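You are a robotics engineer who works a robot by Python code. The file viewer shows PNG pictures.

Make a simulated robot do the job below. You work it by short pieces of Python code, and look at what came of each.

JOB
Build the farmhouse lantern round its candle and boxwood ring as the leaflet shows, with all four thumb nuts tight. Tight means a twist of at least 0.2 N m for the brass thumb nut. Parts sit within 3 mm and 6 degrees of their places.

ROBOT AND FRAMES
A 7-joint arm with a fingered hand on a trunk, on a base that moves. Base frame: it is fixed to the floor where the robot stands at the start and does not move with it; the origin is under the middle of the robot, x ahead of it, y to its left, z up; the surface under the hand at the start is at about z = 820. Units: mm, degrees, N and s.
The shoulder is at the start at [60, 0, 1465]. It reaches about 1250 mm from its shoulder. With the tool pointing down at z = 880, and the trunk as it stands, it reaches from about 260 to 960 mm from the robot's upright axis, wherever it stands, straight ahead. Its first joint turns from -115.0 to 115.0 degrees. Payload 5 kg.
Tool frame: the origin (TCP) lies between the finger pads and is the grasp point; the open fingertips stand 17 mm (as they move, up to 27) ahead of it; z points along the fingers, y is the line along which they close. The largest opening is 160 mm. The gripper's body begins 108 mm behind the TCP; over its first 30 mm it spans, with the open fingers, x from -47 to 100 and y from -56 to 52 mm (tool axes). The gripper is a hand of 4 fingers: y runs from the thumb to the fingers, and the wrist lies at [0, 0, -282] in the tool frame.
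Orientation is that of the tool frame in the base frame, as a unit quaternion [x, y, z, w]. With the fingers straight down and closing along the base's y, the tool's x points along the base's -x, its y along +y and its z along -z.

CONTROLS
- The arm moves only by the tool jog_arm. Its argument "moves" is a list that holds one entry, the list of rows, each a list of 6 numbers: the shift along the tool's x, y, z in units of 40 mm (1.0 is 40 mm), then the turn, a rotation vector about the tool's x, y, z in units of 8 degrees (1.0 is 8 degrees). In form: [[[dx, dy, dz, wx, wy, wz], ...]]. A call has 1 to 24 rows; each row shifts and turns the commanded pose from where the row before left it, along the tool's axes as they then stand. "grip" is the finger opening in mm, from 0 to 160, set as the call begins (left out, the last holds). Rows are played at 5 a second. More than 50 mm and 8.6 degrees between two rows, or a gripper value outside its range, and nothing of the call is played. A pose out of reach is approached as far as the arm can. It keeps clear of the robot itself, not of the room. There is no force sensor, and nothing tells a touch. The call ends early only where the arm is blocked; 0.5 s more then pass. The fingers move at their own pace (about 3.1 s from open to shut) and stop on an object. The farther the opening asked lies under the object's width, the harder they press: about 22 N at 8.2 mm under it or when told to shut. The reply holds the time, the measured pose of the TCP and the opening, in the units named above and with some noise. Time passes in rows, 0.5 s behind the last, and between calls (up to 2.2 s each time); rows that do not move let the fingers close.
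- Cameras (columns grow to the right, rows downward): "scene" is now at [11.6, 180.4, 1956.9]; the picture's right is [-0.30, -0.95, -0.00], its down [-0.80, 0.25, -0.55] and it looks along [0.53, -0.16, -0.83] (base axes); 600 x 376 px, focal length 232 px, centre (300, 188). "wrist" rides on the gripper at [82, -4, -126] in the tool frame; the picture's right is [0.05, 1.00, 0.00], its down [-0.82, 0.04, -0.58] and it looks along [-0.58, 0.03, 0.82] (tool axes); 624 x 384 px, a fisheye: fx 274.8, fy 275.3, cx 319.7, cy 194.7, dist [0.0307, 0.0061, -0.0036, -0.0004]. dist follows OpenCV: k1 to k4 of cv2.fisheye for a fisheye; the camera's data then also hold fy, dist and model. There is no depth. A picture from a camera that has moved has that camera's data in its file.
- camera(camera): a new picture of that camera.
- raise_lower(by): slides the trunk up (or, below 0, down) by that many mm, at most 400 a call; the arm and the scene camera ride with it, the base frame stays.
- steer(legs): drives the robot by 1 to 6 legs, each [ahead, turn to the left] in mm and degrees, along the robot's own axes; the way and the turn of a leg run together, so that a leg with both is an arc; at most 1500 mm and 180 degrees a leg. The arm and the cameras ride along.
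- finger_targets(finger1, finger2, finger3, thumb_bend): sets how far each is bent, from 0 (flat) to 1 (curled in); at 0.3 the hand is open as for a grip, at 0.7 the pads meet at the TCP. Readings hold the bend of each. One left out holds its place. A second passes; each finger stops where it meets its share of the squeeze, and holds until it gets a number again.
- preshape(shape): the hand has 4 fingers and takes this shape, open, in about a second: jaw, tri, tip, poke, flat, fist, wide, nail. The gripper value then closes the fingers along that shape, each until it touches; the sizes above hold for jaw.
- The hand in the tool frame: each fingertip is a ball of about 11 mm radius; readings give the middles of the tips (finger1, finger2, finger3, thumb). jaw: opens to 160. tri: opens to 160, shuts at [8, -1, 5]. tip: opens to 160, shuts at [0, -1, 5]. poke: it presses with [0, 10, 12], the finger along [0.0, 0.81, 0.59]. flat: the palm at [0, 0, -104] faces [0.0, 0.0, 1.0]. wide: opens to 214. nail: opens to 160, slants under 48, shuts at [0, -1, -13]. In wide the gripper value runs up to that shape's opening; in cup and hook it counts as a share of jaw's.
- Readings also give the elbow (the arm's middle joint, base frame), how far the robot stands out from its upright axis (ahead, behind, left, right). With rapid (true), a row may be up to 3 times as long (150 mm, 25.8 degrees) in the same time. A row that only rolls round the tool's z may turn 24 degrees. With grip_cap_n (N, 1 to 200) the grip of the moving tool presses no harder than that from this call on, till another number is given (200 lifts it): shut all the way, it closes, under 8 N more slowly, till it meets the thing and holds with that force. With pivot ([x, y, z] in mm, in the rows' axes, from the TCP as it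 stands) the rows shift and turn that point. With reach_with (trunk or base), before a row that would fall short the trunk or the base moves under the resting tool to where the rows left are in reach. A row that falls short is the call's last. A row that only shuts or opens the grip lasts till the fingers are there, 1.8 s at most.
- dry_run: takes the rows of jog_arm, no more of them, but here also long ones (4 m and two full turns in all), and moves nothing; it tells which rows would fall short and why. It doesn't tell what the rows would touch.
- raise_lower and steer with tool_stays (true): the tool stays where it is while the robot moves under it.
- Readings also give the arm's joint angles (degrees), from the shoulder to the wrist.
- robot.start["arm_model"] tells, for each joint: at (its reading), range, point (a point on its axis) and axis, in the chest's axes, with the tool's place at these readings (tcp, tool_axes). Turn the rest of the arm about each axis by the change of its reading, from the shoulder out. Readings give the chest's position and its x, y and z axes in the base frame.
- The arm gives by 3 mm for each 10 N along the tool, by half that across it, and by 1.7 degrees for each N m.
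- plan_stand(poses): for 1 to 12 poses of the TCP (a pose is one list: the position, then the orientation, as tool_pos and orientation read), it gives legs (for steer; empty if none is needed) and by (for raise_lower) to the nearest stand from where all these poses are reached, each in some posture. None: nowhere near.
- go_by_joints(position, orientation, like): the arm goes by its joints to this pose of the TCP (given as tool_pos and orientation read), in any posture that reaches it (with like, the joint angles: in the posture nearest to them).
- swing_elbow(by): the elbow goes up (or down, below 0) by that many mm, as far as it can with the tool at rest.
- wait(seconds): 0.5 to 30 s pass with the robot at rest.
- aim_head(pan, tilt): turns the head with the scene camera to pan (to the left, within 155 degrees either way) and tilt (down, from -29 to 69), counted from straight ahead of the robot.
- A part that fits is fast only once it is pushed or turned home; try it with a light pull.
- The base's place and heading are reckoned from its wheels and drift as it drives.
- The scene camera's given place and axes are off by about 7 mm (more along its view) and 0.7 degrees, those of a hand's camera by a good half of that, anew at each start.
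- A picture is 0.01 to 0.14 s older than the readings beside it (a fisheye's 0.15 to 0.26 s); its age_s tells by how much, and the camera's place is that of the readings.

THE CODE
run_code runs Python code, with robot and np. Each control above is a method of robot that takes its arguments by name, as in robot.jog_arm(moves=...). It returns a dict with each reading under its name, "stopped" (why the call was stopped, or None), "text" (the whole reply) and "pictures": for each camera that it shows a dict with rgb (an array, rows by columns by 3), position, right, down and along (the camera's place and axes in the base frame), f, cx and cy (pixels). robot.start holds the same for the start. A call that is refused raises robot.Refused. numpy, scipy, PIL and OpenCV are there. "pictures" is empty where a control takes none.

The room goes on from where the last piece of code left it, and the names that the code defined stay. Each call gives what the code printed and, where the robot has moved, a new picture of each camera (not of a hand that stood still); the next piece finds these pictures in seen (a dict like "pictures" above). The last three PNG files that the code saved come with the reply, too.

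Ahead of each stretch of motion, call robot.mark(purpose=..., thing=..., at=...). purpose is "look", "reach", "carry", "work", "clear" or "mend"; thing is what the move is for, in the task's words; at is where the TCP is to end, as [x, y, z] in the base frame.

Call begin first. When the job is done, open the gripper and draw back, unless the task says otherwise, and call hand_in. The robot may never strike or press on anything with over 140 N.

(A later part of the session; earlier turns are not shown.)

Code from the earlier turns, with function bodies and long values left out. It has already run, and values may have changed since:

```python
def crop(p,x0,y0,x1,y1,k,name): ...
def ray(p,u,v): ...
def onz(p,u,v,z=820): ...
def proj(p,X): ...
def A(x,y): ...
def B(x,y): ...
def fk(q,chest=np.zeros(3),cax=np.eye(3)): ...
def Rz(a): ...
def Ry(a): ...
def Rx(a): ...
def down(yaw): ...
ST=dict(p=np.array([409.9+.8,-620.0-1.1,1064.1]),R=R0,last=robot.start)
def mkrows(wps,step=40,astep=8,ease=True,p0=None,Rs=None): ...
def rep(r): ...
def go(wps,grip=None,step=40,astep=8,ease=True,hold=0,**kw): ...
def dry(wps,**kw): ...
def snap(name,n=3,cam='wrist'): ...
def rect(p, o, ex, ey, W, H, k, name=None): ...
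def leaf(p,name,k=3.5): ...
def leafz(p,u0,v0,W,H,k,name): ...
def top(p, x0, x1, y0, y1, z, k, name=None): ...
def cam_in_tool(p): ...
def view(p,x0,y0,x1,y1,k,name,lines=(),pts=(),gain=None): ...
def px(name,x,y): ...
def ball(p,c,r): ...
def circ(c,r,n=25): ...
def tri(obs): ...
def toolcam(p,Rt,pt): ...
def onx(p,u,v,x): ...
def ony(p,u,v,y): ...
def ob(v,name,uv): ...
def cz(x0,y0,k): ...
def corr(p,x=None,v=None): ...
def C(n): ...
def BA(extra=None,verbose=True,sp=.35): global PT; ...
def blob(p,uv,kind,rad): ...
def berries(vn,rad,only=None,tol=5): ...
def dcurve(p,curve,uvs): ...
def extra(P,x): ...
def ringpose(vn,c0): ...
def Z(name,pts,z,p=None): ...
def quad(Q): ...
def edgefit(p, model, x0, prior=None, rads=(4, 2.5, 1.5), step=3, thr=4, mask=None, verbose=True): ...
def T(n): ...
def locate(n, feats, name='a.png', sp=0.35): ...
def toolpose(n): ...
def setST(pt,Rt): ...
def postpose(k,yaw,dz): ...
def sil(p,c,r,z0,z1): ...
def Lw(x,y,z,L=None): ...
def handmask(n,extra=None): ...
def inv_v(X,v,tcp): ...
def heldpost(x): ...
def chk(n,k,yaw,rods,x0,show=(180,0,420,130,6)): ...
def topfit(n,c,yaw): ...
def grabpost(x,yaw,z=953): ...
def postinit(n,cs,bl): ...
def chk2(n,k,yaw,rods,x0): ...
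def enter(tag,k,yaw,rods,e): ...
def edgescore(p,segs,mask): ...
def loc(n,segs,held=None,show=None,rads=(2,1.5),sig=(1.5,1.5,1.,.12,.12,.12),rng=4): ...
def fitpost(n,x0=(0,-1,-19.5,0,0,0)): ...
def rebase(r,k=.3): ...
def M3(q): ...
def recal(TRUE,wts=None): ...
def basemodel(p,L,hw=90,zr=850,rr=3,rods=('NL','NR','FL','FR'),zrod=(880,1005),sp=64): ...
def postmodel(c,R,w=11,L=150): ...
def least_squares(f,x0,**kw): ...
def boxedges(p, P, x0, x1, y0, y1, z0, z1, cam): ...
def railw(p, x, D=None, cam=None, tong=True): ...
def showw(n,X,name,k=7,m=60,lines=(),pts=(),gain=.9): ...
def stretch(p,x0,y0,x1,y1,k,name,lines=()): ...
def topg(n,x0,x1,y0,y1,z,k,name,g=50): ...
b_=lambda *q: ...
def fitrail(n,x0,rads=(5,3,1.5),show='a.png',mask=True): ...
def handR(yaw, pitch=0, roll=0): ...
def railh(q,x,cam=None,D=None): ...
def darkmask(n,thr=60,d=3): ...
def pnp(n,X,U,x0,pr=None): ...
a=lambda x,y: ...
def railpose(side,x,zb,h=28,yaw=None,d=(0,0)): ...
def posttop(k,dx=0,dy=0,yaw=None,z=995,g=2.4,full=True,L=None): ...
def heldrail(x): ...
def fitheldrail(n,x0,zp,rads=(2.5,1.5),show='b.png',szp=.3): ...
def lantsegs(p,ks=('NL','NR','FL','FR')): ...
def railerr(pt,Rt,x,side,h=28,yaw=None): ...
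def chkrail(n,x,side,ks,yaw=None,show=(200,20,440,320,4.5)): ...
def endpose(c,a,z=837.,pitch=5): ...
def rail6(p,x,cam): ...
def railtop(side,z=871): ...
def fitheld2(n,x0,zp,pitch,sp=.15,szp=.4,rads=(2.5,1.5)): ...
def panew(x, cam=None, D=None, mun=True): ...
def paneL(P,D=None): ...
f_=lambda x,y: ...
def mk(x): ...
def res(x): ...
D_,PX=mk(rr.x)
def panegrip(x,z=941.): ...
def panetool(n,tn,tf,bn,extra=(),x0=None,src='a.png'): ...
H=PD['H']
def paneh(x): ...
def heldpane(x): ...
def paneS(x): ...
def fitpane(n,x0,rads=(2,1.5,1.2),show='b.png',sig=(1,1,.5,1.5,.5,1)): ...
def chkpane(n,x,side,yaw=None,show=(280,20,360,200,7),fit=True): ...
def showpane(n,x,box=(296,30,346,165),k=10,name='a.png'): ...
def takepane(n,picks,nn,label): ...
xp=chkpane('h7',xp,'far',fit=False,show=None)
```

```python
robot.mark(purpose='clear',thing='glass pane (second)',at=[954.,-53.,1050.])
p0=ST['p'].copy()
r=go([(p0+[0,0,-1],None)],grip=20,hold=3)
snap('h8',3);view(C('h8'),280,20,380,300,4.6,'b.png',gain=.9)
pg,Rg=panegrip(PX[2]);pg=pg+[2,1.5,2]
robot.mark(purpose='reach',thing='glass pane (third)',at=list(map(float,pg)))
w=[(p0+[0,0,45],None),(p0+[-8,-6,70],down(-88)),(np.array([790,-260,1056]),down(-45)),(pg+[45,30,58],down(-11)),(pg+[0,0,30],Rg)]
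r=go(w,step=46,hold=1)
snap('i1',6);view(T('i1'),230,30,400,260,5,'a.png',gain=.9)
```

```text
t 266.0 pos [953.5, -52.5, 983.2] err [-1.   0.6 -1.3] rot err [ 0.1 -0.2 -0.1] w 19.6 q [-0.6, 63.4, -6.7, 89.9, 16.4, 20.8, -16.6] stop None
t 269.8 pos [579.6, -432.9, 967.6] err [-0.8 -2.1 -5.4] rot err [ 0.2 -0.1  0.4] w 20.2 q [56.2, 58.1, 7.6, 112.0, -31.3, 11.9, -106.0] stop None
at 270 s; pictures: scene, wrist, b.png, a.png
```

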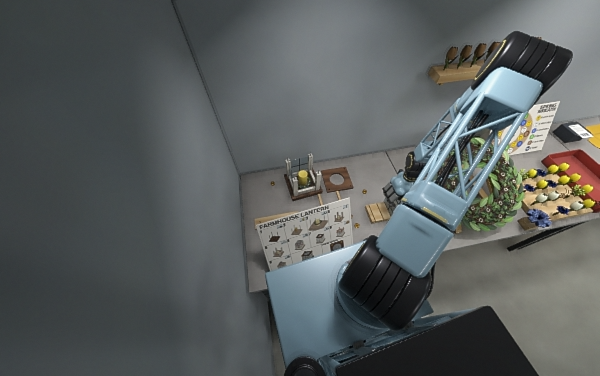

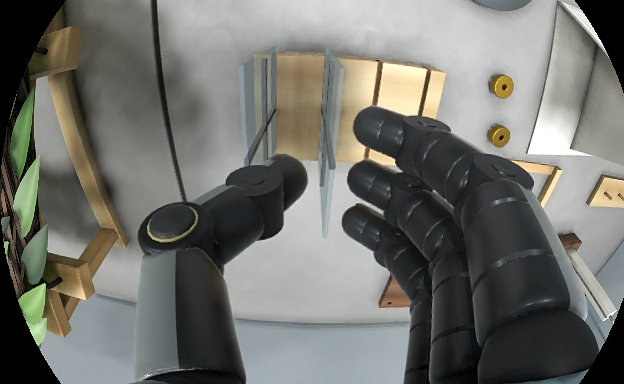

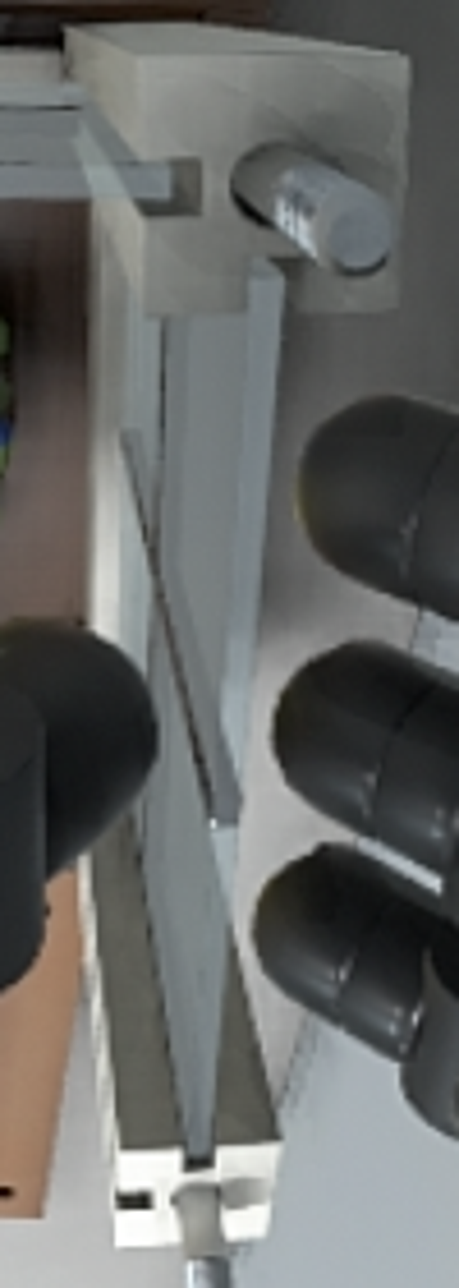

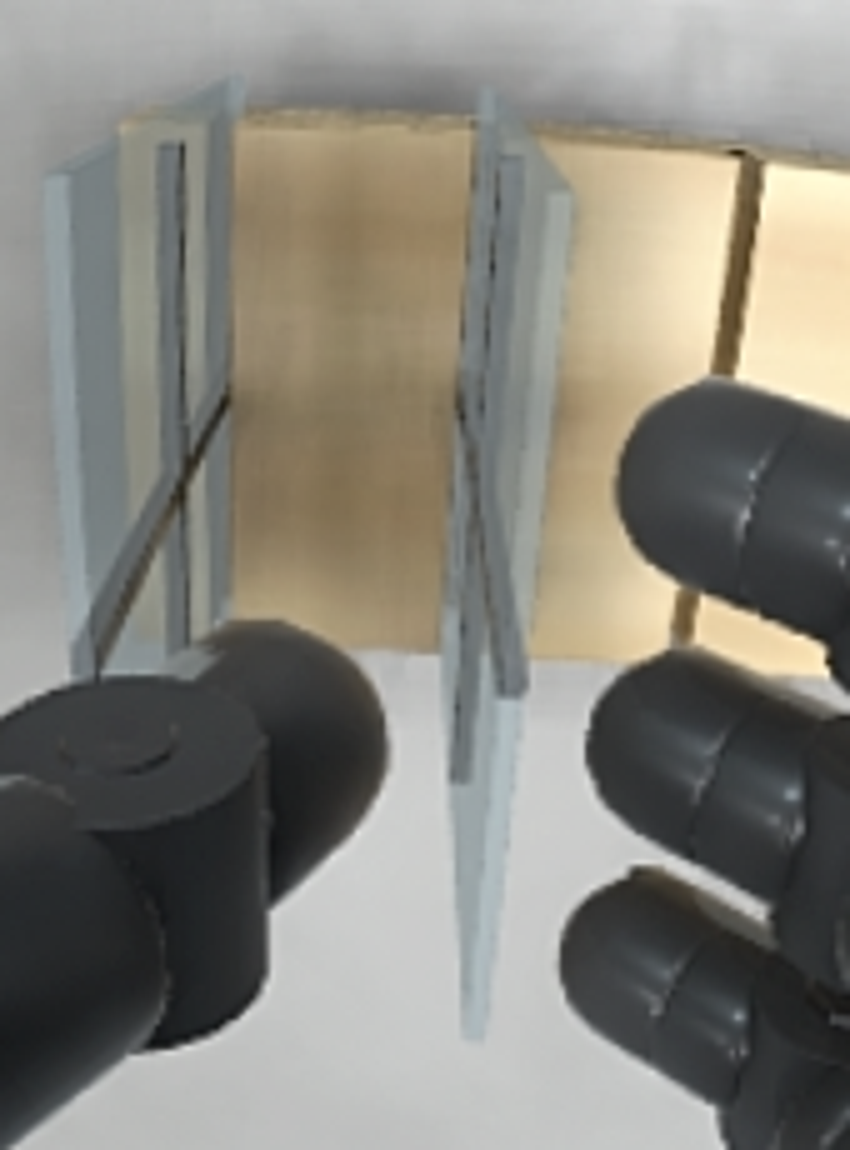

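```python
pg=takepane('i1',[(559,193),(473,1039),(487,90)],'i2','glass pane (third)')
robot.mark(purpose='carry',thing='glass pane (third) to the near side',at=[825.5,-53.,987.])
r=go([(pg+[0,0,50],None)],step=14,hold=1)
snap('i3',6);view(T('i3'),260,30,400,290,5,'a.png',gain=.9)
```

```text
pnp [-0.8  3.  20.4  1.6  0.1  0.9] res 9.419878210792376e-10
top [ 581.5 -427.8  952.6] yaw -6.71445526163518 pg [ 581.5 -427.3  947.1]
t 270.7 pos [581.1, -429.8, 943.9] err [-0.4 -2.5 -3.2] rot err [ 0.4 -0.3  0.1] w 17.5 q [55.0, 60.6, 6.5, 110.7, -31.1, 10.5, -104.6] stop None
t 273.1 pos [581.5, -430.6, 943.8] err [-0.  -3.3 -3.3] rot err [ 0.4 -0.3  0.2] w 0.0 q [55.0, 60.7, 6.6, 110.7, -31.1, 10.5, -104.7] stop None
[[30.3, 8.5, 5.6], [-0.2, 9.3, 5.8], [-30.1, 9.2, 5.7], [-0.2, -11.5, 4.3]]
t 274.8 pos [582.0, -428.8, 995.4] err [ 0.5 -1.5 -1.7] rot err [ 0.4 -0.3  0.1] w 0.0 q [55.8, 55.1, 7.7, 113.7, -27.3, 13.1, -108.2] stop None
at 275 s; pictures: scene, wrist, a.png
```

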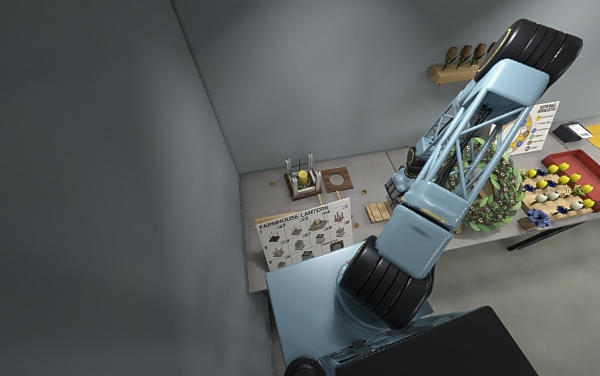

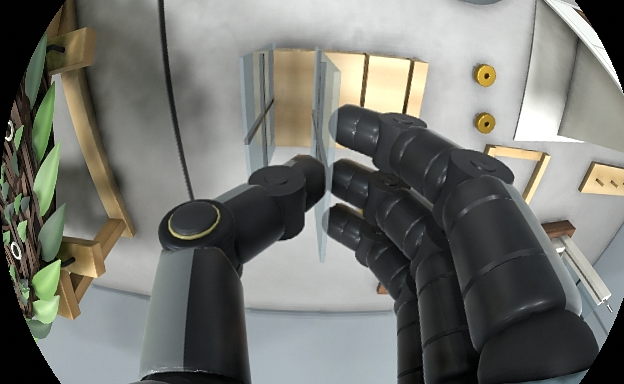

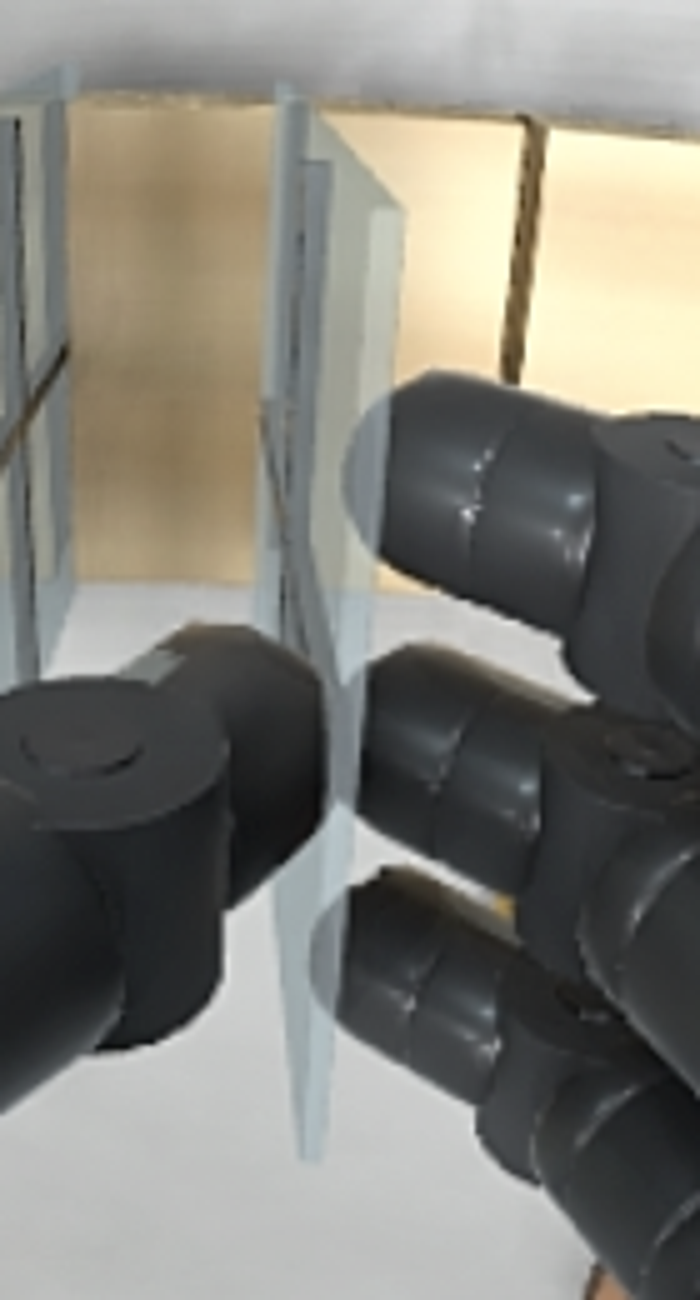

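```python
xp=panetool('i3',(388,208),(311,1161),(286,82),extra=[([0,0,H],(270,398))]);xp[3]+=.5
ph,Rh=railpose('near',xp,1030,H,yaw=-90);print(ph);p0=ST['p'].copy()
w=[(p0+[4,6,80],None),(np.array([680,-330,1140]),handR(-32,0,-4)),(ph+[-30,-90,16],handR(-80,0,-4)),(ph+[-2,-6,8],Rh),(ph,Rh)]
r=go(w,step=40,hold=2)
xp=chkpane('i4',xp,'near',yaw=-90,fit=False,show=None);showpane('i4',xp,box=(290,20,350,275),k=5.3)
```

```text
pnp [ 1.7 -0.  -4.9  4.1  0.6 -0.1] res 0.825673853077646
[ 826.   -54.8 1145.7]
t 278.8 pos [825.9, -55.8, 1143.5] err [-0.1 -1.  -2.2] rot err [0.3 0.  0. ] w 0.0 q [-0.1, 40.3, -6.6, 113.9, 11.8, 21.7, -15.6] stop None
fit [0.48, 1.54, -0.64, -0.29, 0.09, 0.06] sd [0.36, 0.34, 0.3, 0.1, 0.07, 0.06] n 97 med 0.17
ends (along, across, depth): near [ -0.4   0.3 -33.7] far [ -0.4   0.7 -33.9] rot [ 0.1 -0.1 -0.2]
at 279 s; pictures: scene, wrist, a.png
```

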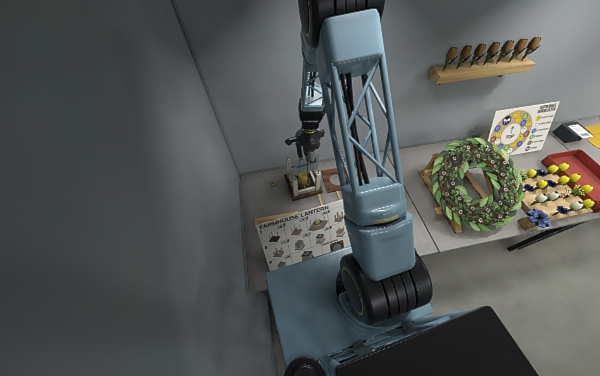

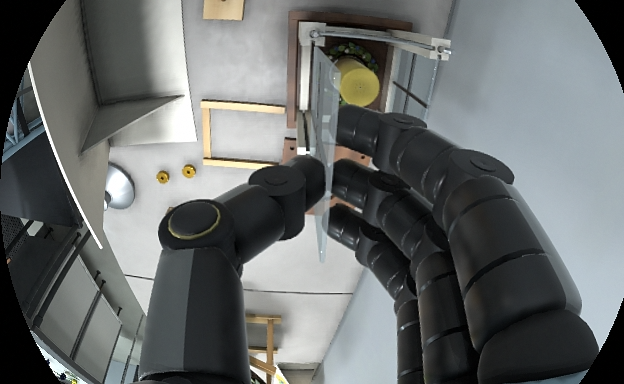

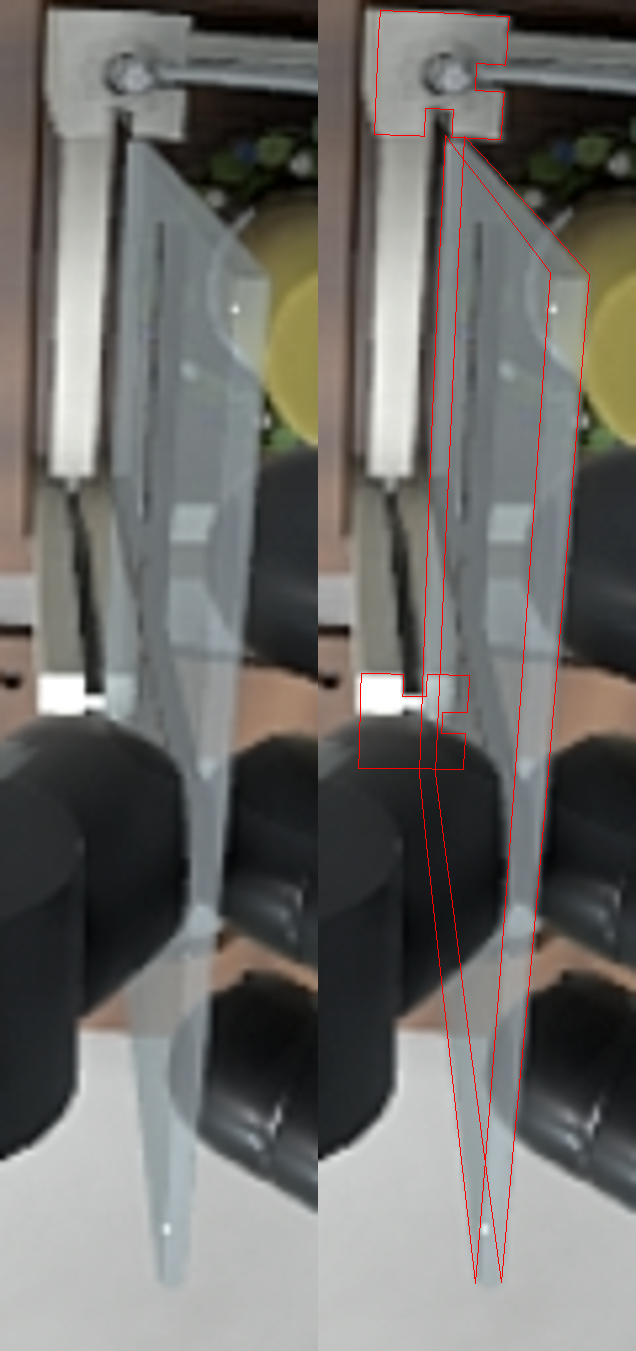

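```python
xp[0]=1.3
r=go([railpose('near',xp,1020,H,yaw=-90),railpose('near',xp,999,H,yaw=-90)],step=10,hold=2)
xp=chkpane('i5',xp,'near',yaw=-90,fit=False,show=None);showpane('i5',xp,box=(292,20,346,160),k=9.6)
```

```text
t 280.1 pos [823.7, -54.6, 1114.7] err [-2.3 -0.3  0. ] rot err [0.3 0.  0. ] w 0.0 q [0.5, 43.2, -5.7, 113.7, 12.2, 19.1, -15.9] stop None
fit [0.6, -0.09, -0.54, -0.2, 0.09, 0.02] sd [0.21, 0.29, 0.24, 0.08, 0.05, 0.06] n 107 med 0.14
ends (along, across, depth): near [-0.4 -0.9 -3.6] far [-0.4 -0.2 -3.6] rot [ 0.2  0.  -0.3]
at 280 s; pictures: scene, wrist, a.png
```

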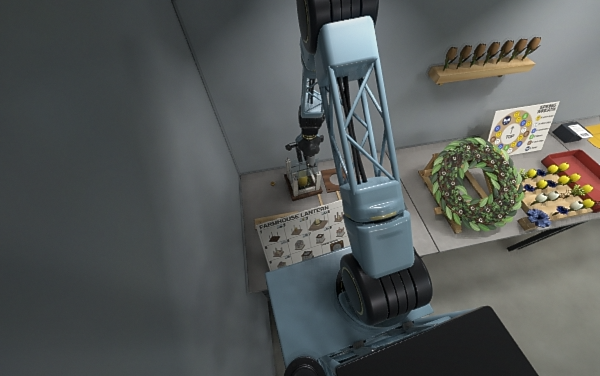

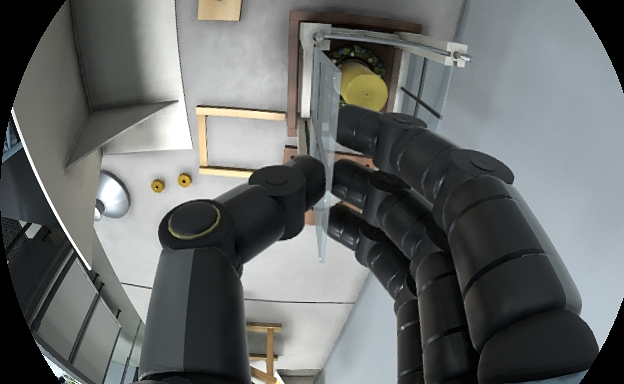

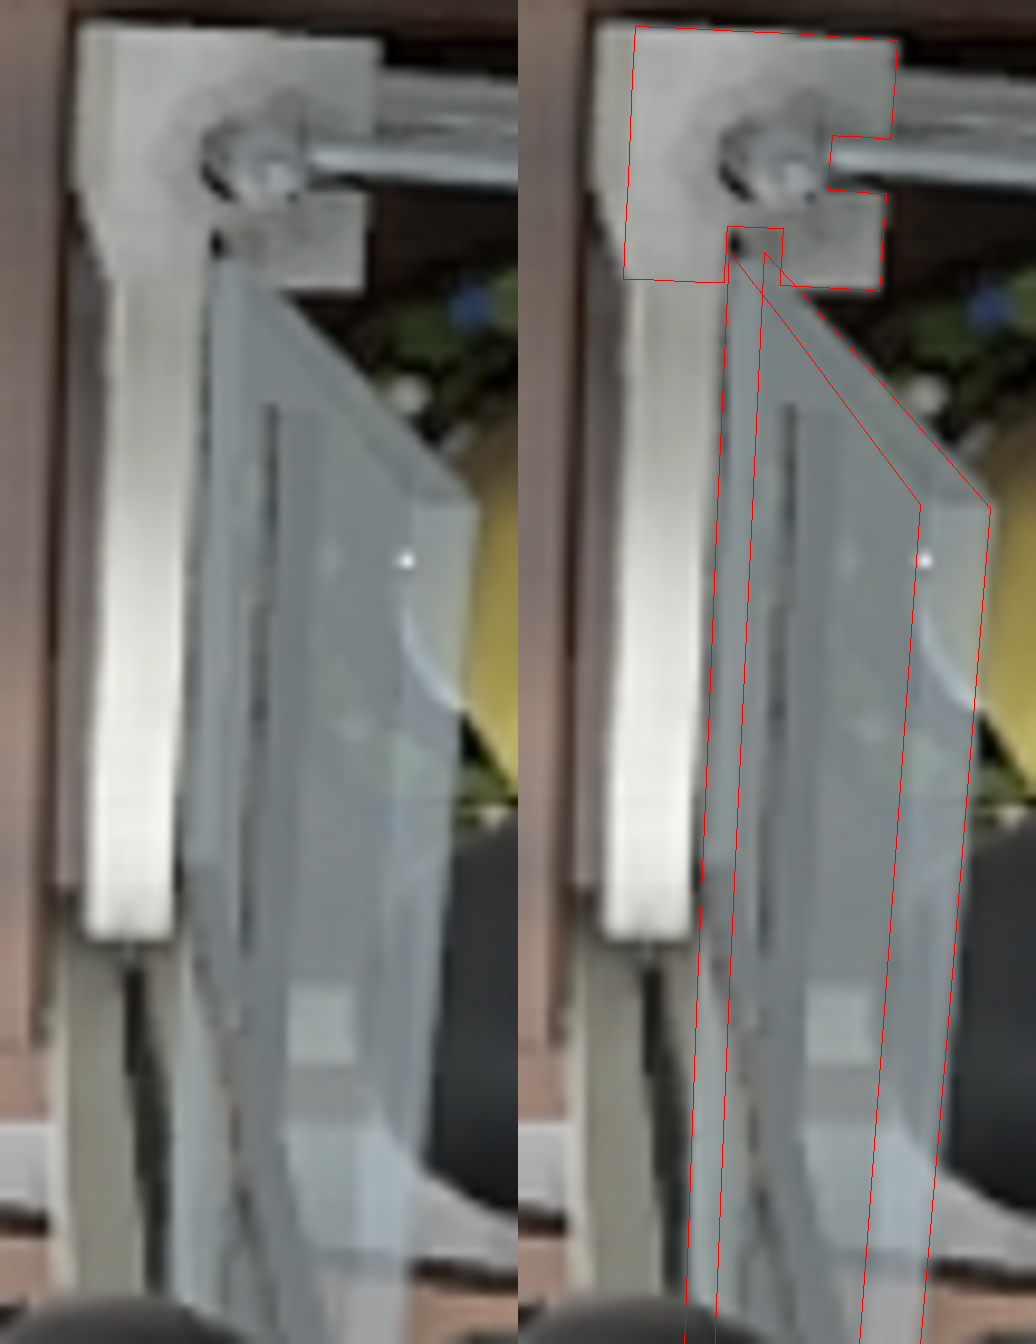

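```python
r=go([railpose('near',xp,997,H,yaw=-90),railpose('near',xp,989,H,yaw=-90)],step=3,astep=1,hold=1)
xp=chkpane('i6',xp,'near',yaw=-90,fit=False,show=None);showpane('i6',xp,box=(290,20,350,275),k=5.3)
```

```text
t 281.5 pos [823.4, -53.6, 1105.6] err [-2.6  0.7  0.9] rot err [ 0.  -0.5 -0.4] w 0.0 q [0.4, 44.0, -5.5, 113.8, 12.5, 17.6, -15.6] stop None
fit [-0.29, 0.11, 0.68, -0.11, 0.13, -0.02] sd [0.27, 0.23, 0.24, 0.07, 0.06, 0.05] n 110 med 0.15
ends (along, across, depth): near [-0.3  0.3  4.7] far [-0.2  0.   4.6] rot [-0.4 -0.1  0.2]
at 282 s; pictures: scene, wrist, a.png
```

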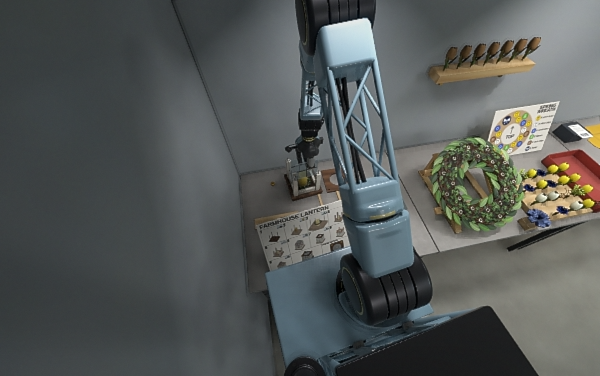

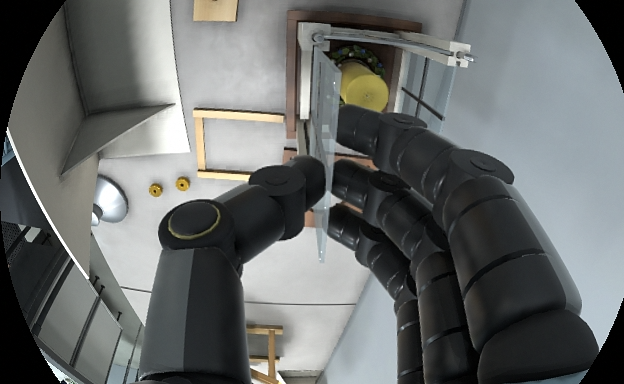

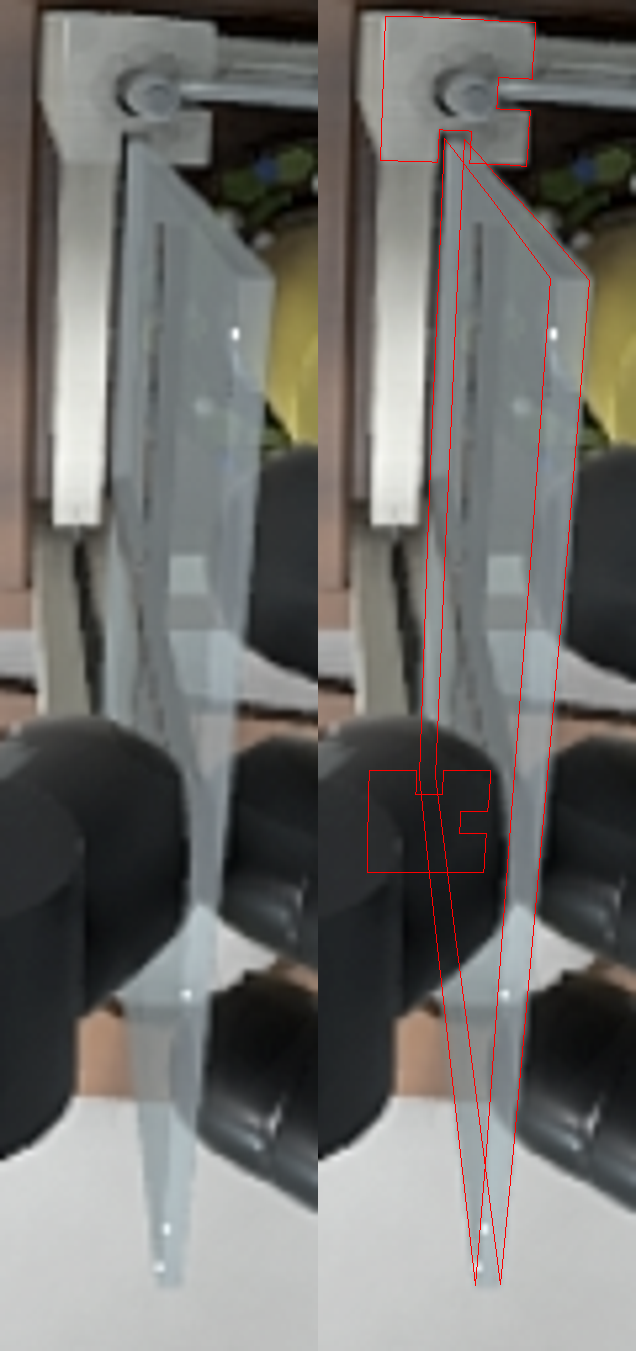

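```python
r=go([railpose('near',xp,872,H,yaw=-90)],step=16,hold=1)
xp=chkpane('i7',xp,'near',yaw=-90,fit=False,show=None);showpane('i7',xp,box=(280,10,380,290),k=4.6)
```

```text
t 284.1 pos [825.8, -53.2, 986.3] err [-0.2  1.1 -1.4] rot err [ 0.4  0.1 -0.3] w 0.0 q [2.8, 56.6, -2.5, 109.2, 12.7, 9.8, -16.2] stop None
fit [0.28, 0.72, -0.65, -0.01, -0.34, 0.17] sd [0.06, 0.07, 0.08, 0.04, 0.03, 0.03] n 173 med 0.26
ends (along, across, depth): near [  1.3   0.8 123. ] far [  1.3   0.8 123.2] rot [-0.2  0.2 -0. ]
at 284 s; pictures: scene, wrist, a.png
```

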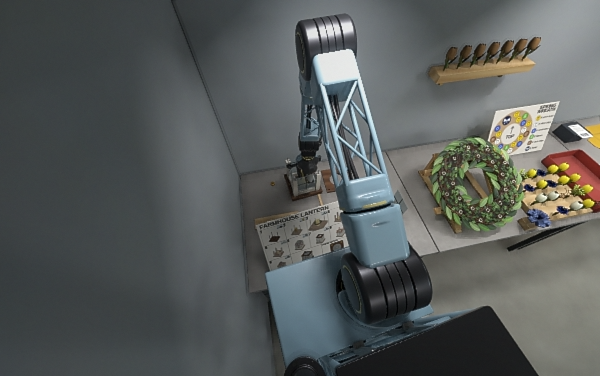

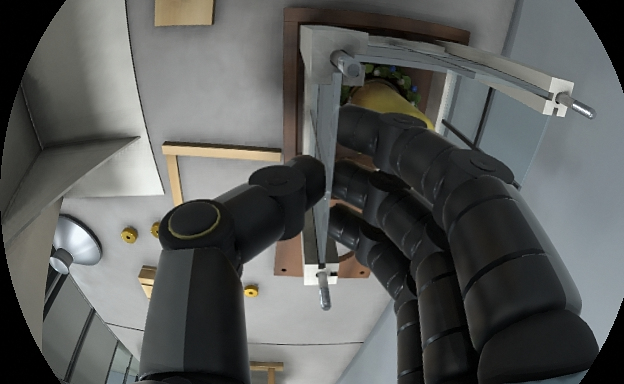

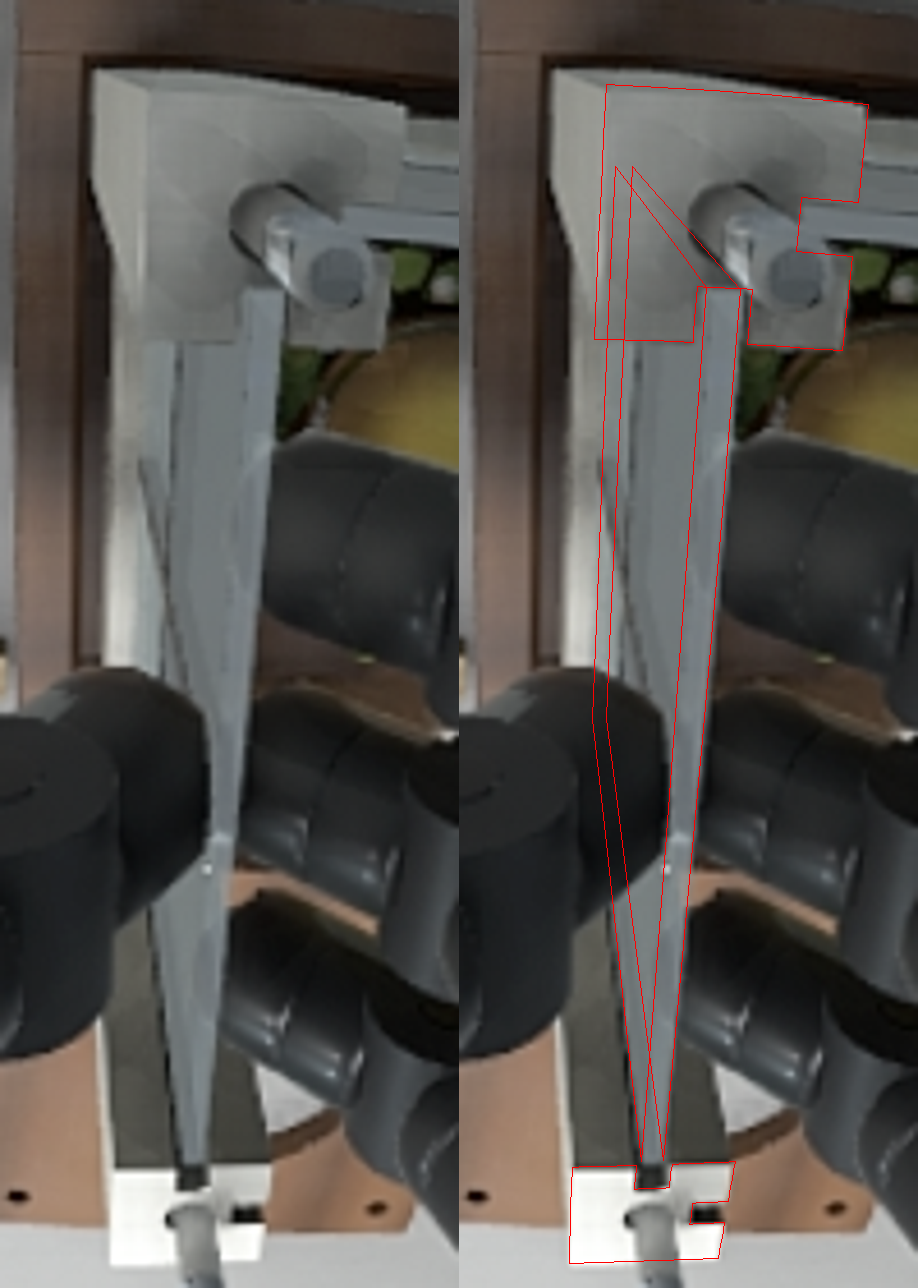

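```python
p=C('i3');print([onz(p,*uv,z).round() for uv,z in[((130,232),820),((80,50),830),((52,150),950),((52,150),1000)]])
robot.mark(purpose='clear',thing='glass pane (third)',at=[826.,-53.,1050.])
p0=ST['p'].copy()
r=go([(p0+[0,0,-.5],None)],grip=20,hold=3)
snap('i8',3);view(C('i8'),280,10,380,290,4.6,'b.png',gain=.9)
pg,Rg=panegrip(PX[3]);pg=pg+[2,2,4]
robot.mark(purpose='reach',thing='glass pane (fourth)',at=list(map(float,pg)))
w=[(p0+[0,0,45],None),(p0+[-8,-8,70],down(-88)),(np.array([730,-270,1056]),down(-50)),(pg+[30,45,58],down(-12)),(pg+[0,0,30],Rg)]
r=go(w,step=46,hold=1)
snap('j1',6);view(T('j1'),230,30,400,260,5,'a.png',gain=.9)
```

```text
[array([ 768., -767.,  820.]), array([ 474., -711.,  830.]), array([ 555., -668.,  950.]), array([ 540., -595., 1000.])]
t 286.0 pos [825.2, -52.2, 985.2] err [-1.1  1.1 -1.9] rot err [ 0.1  0.3 -0.3] w 18.6 q [2.7, 56.8, -2.5, 109.2, 12.8, 9.6, -16.2] stop None
t 289.7 pos [572.2, -479.8, 972.3] err [-3.2  0.4 -2.7] rot err [ 0.2  0.2 -0.2] w 19.0 q [62.9, 59.2, 12.2, 107.6, -37.6, 17.5, -104.2] stop None
at 290 s; pictures: scene, wrist, b.png, a.png
```

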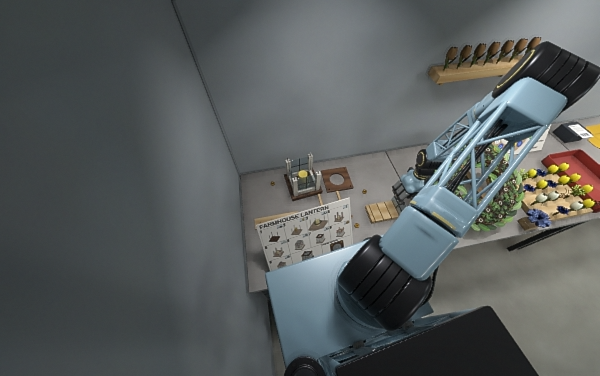

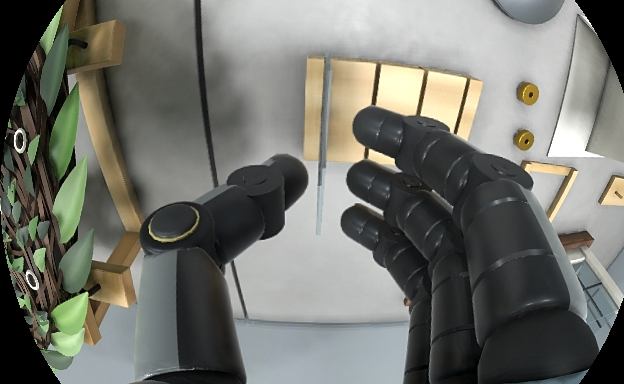

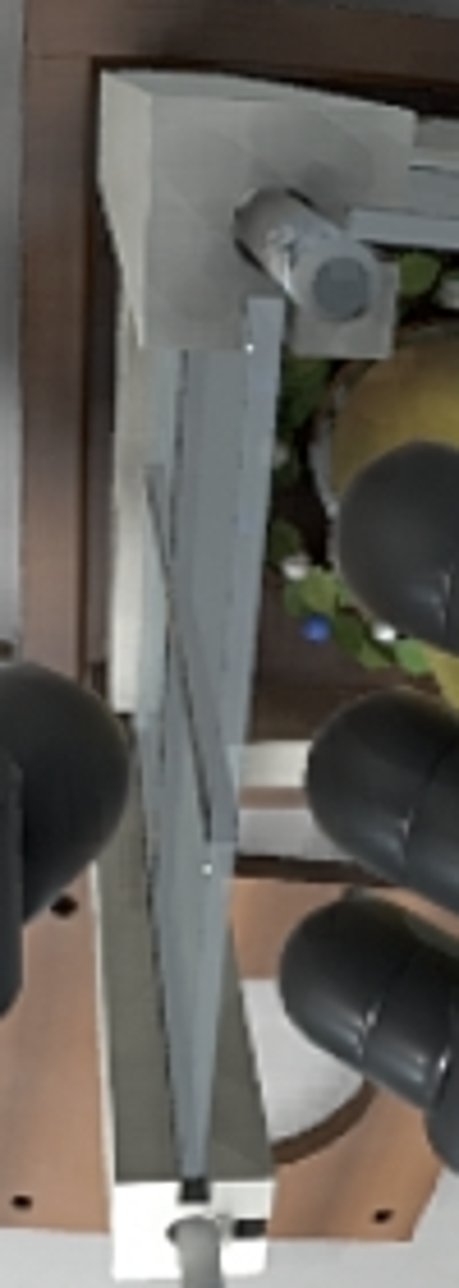

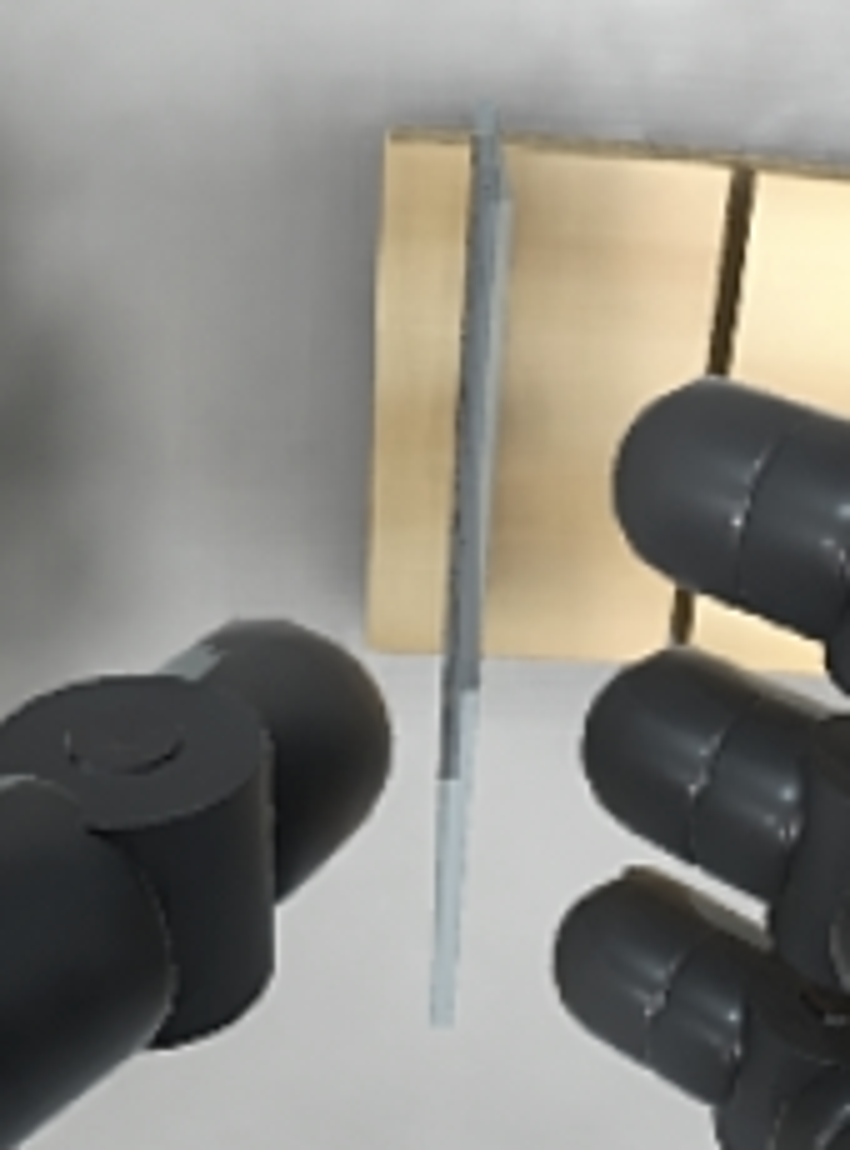

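```python
pg=takepane('j1',[(497,200),(442,1027),(487,100)],'j2','glass pane (fourth)')
robot.mark(purpose='carry',thing='glass pane (fourth) to the right side',at=[889.5,-117.,987.])
r=go([(pg+[0,0,50],None)],step=14,hold=1)
snap('j3',6);view(T('j3'),260,30,400,290,5,'a.png',gain=.9)
```

```text
pnp [-2.6 -2.  24.7 -1.3 -0.1  0. ] res 1.9944934592786012e-11
top [ 577.8 -482.5  950.3] yaw -5.905671521740925 pg [ 577.8 -482.   944.8]
t 291.1 pos [573.5, -482.3, 943.0] err [-4.3 -0.3 -1.8] rot err [ 0.2  0.2 -0.2] w 17.2 q [61.9, 62.6, 11.0, 105.3, -38.1, 16.1, -103.6] stop None
t 293.5 pos [573.5, -482.2, 942.8] err [-4.3 -0.2 -2. ] rot err [ 0.2  0.2 -0.2] w 0.0 q [62.0, 62.6, 11.2, 105.3, -38.1, 16.2, -103.7] stop None
[[30.0, 9.3, 5.6], [-0.9, 9.6, 6.0], [-30.2, 9.7, 6.0], [0.3, -11.4, 3.6]]
t 294.9 pos [573.6, -480.7, 992.1] err [-4.2  1.3 -2.7] rot err [ 0.1  0.2 -0.2] w 0.0 q [63.2, 57.2, 12.8, 108.3, -35.8, 18.8, -105.8] stop None
at 295 s; pictures: scene, wrist, a.png
```

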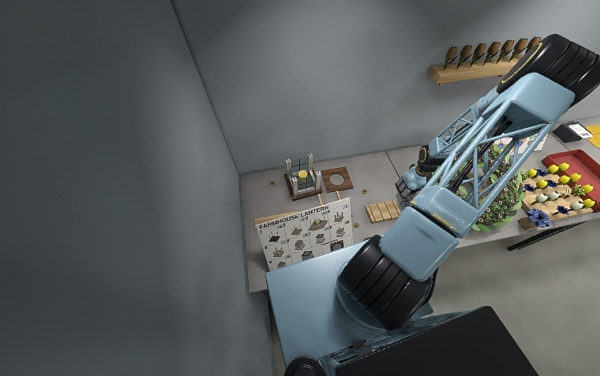

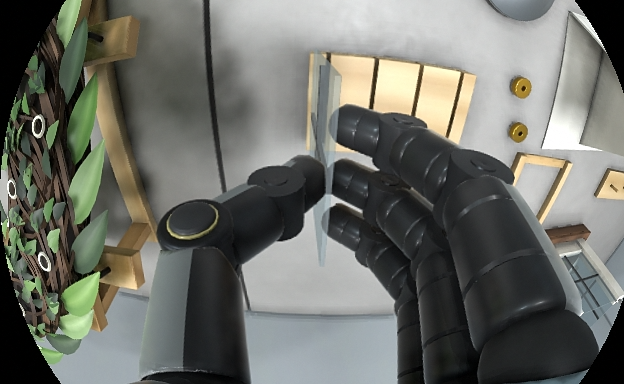

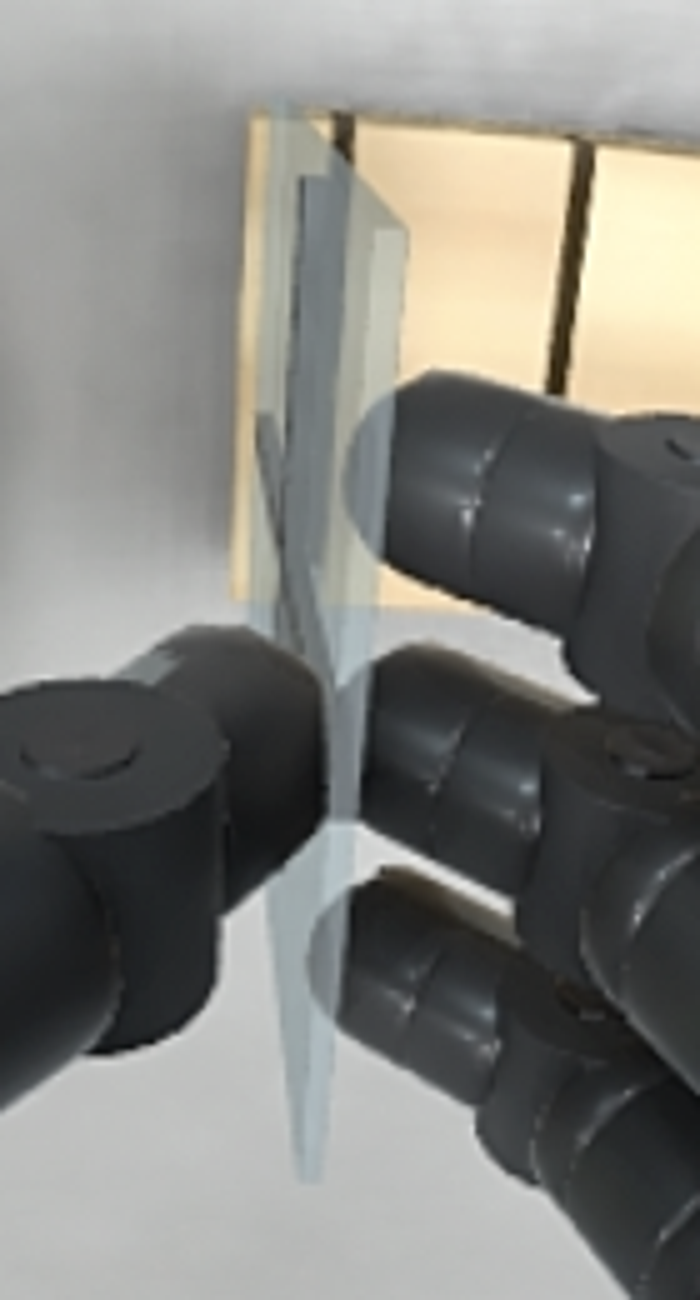

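```python
xp=panetool('j3',(391,229),(310,1184),(281,93),extra=[([0,0,H],(266,412))]);xp[3]+=.5
ph,Rh=railpose('right',xp,1030,H);print(ph);p0=ST['p'].copy()
w=[(p0+[20,25,50],None),(np.array([730,-310,1130]),handR(-3,0,-4)),(ph+[-30,-50,14],Rh),(ph+[-1,-4,7],Rh),(ph,Rh)]
r=go(w,step=40,hold=2)
xp=chkpane('j4',xp,'right',fit=False,show=None);showpane('j4',xp,box=(290,20,350,275),k=5.3)
```

```text
pnp [ 0.4  0.  -7.4  4.5  0.4  0.1] res 0.7374081010202502
[ 890.  -116.4 1143.1]
t 298.7 pos [889.3, -118.6, 1143.9] err [-0.7 -2.2  0.8] rot err [ 0.5  0.2 -0.3] w 0.0 q [30.7, 50.0, 26.2, 98.2, -23.7, 38.3, -83.6] stop None
fit [2.21, 1.28, -1.73, -0.15, 0.27, 0.07] sd [0.2, 0.23, 0.29, 0.05, 0.05, 0.05] n 156 med 0.16
ends (along, across, depth): near [ -0.9   0.4 -35. ] far [ -0.9  -0.  -34.6] rot [-0.3  0.2  0.2]
at 299 s; pictures: scene, wrist, a.png
```

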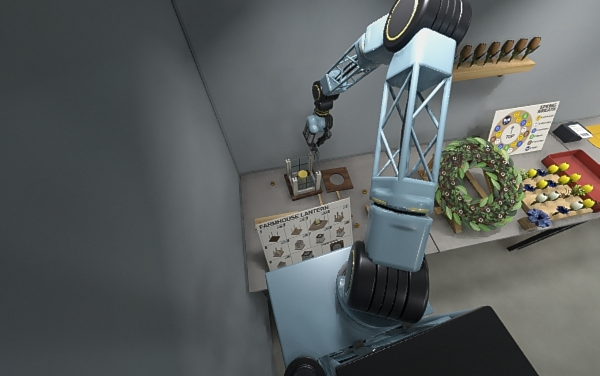

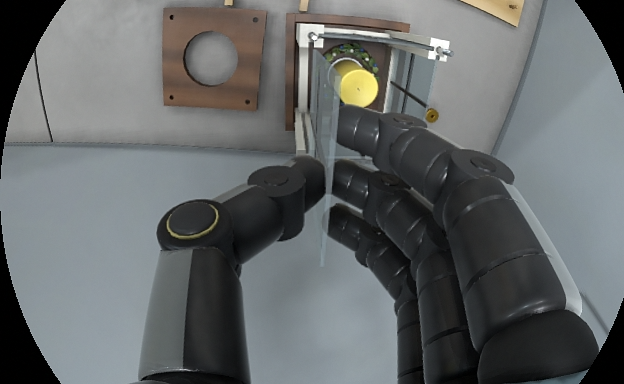

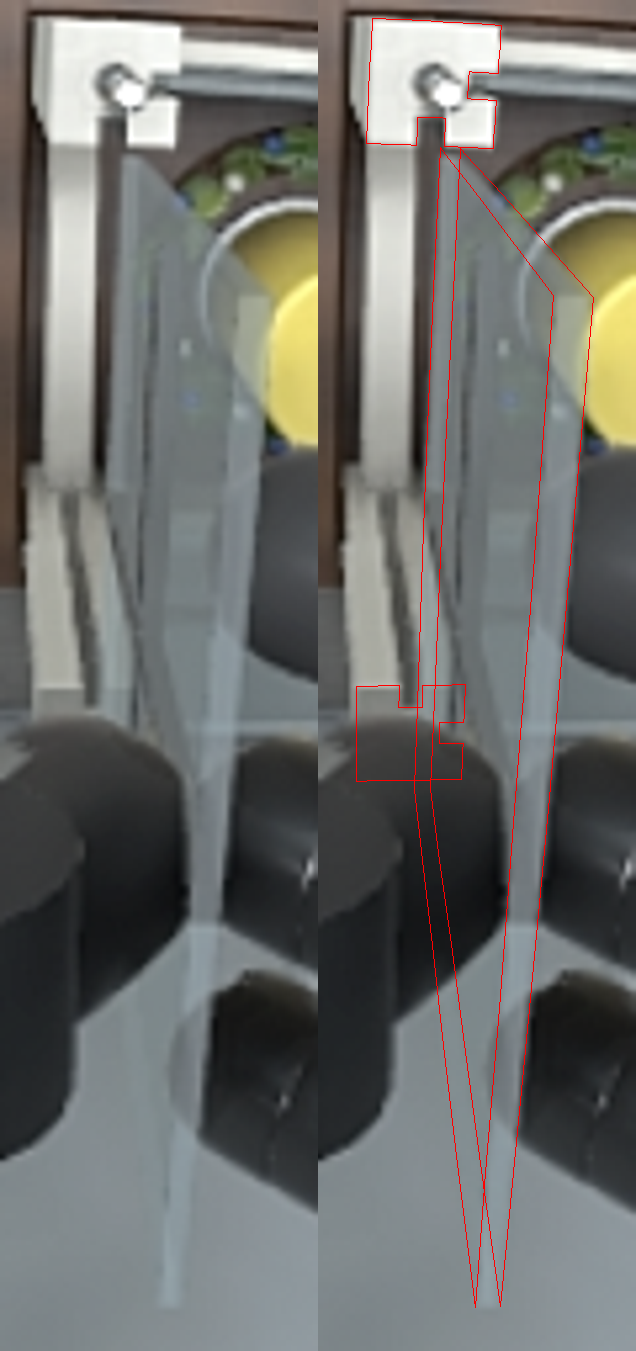

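```python
xp[4]=0.;xp[3]=4.9
r=go([railpose('right',xp,1020,H),railpose('right',xp,999,H)],step=10,hold=2)
xp=chkpane('j5',xp,'right',fit=False,show=None);showpane('j5',xp,box=(292,20,346,160),k=9.6)
```

```text
t 300.2 pos [887.6, -117.6, 1111.5] err [-2.3 -1.2 -0.6] rot err [ 0.1 -0.   0.1] w 0.0 q [29.5, 52.5, 24.6, 97.9, -25.1, 36.0, -83.0] stop None
fit [1.79, 0.88, -0.46, -0.17, 0.1, 0.09] sd [0.15, 0.19, 0.22, 0.05, 0.04, 0.05] n 160 med 0.16
ends (along, across, depth): near [-0.3 -0.9 -2.1] far [-0.3 -0.2 -2.2] rot [ 0.1 -0.  -0.4]
at 300 s; pictures: scene, wrist, a.png
```

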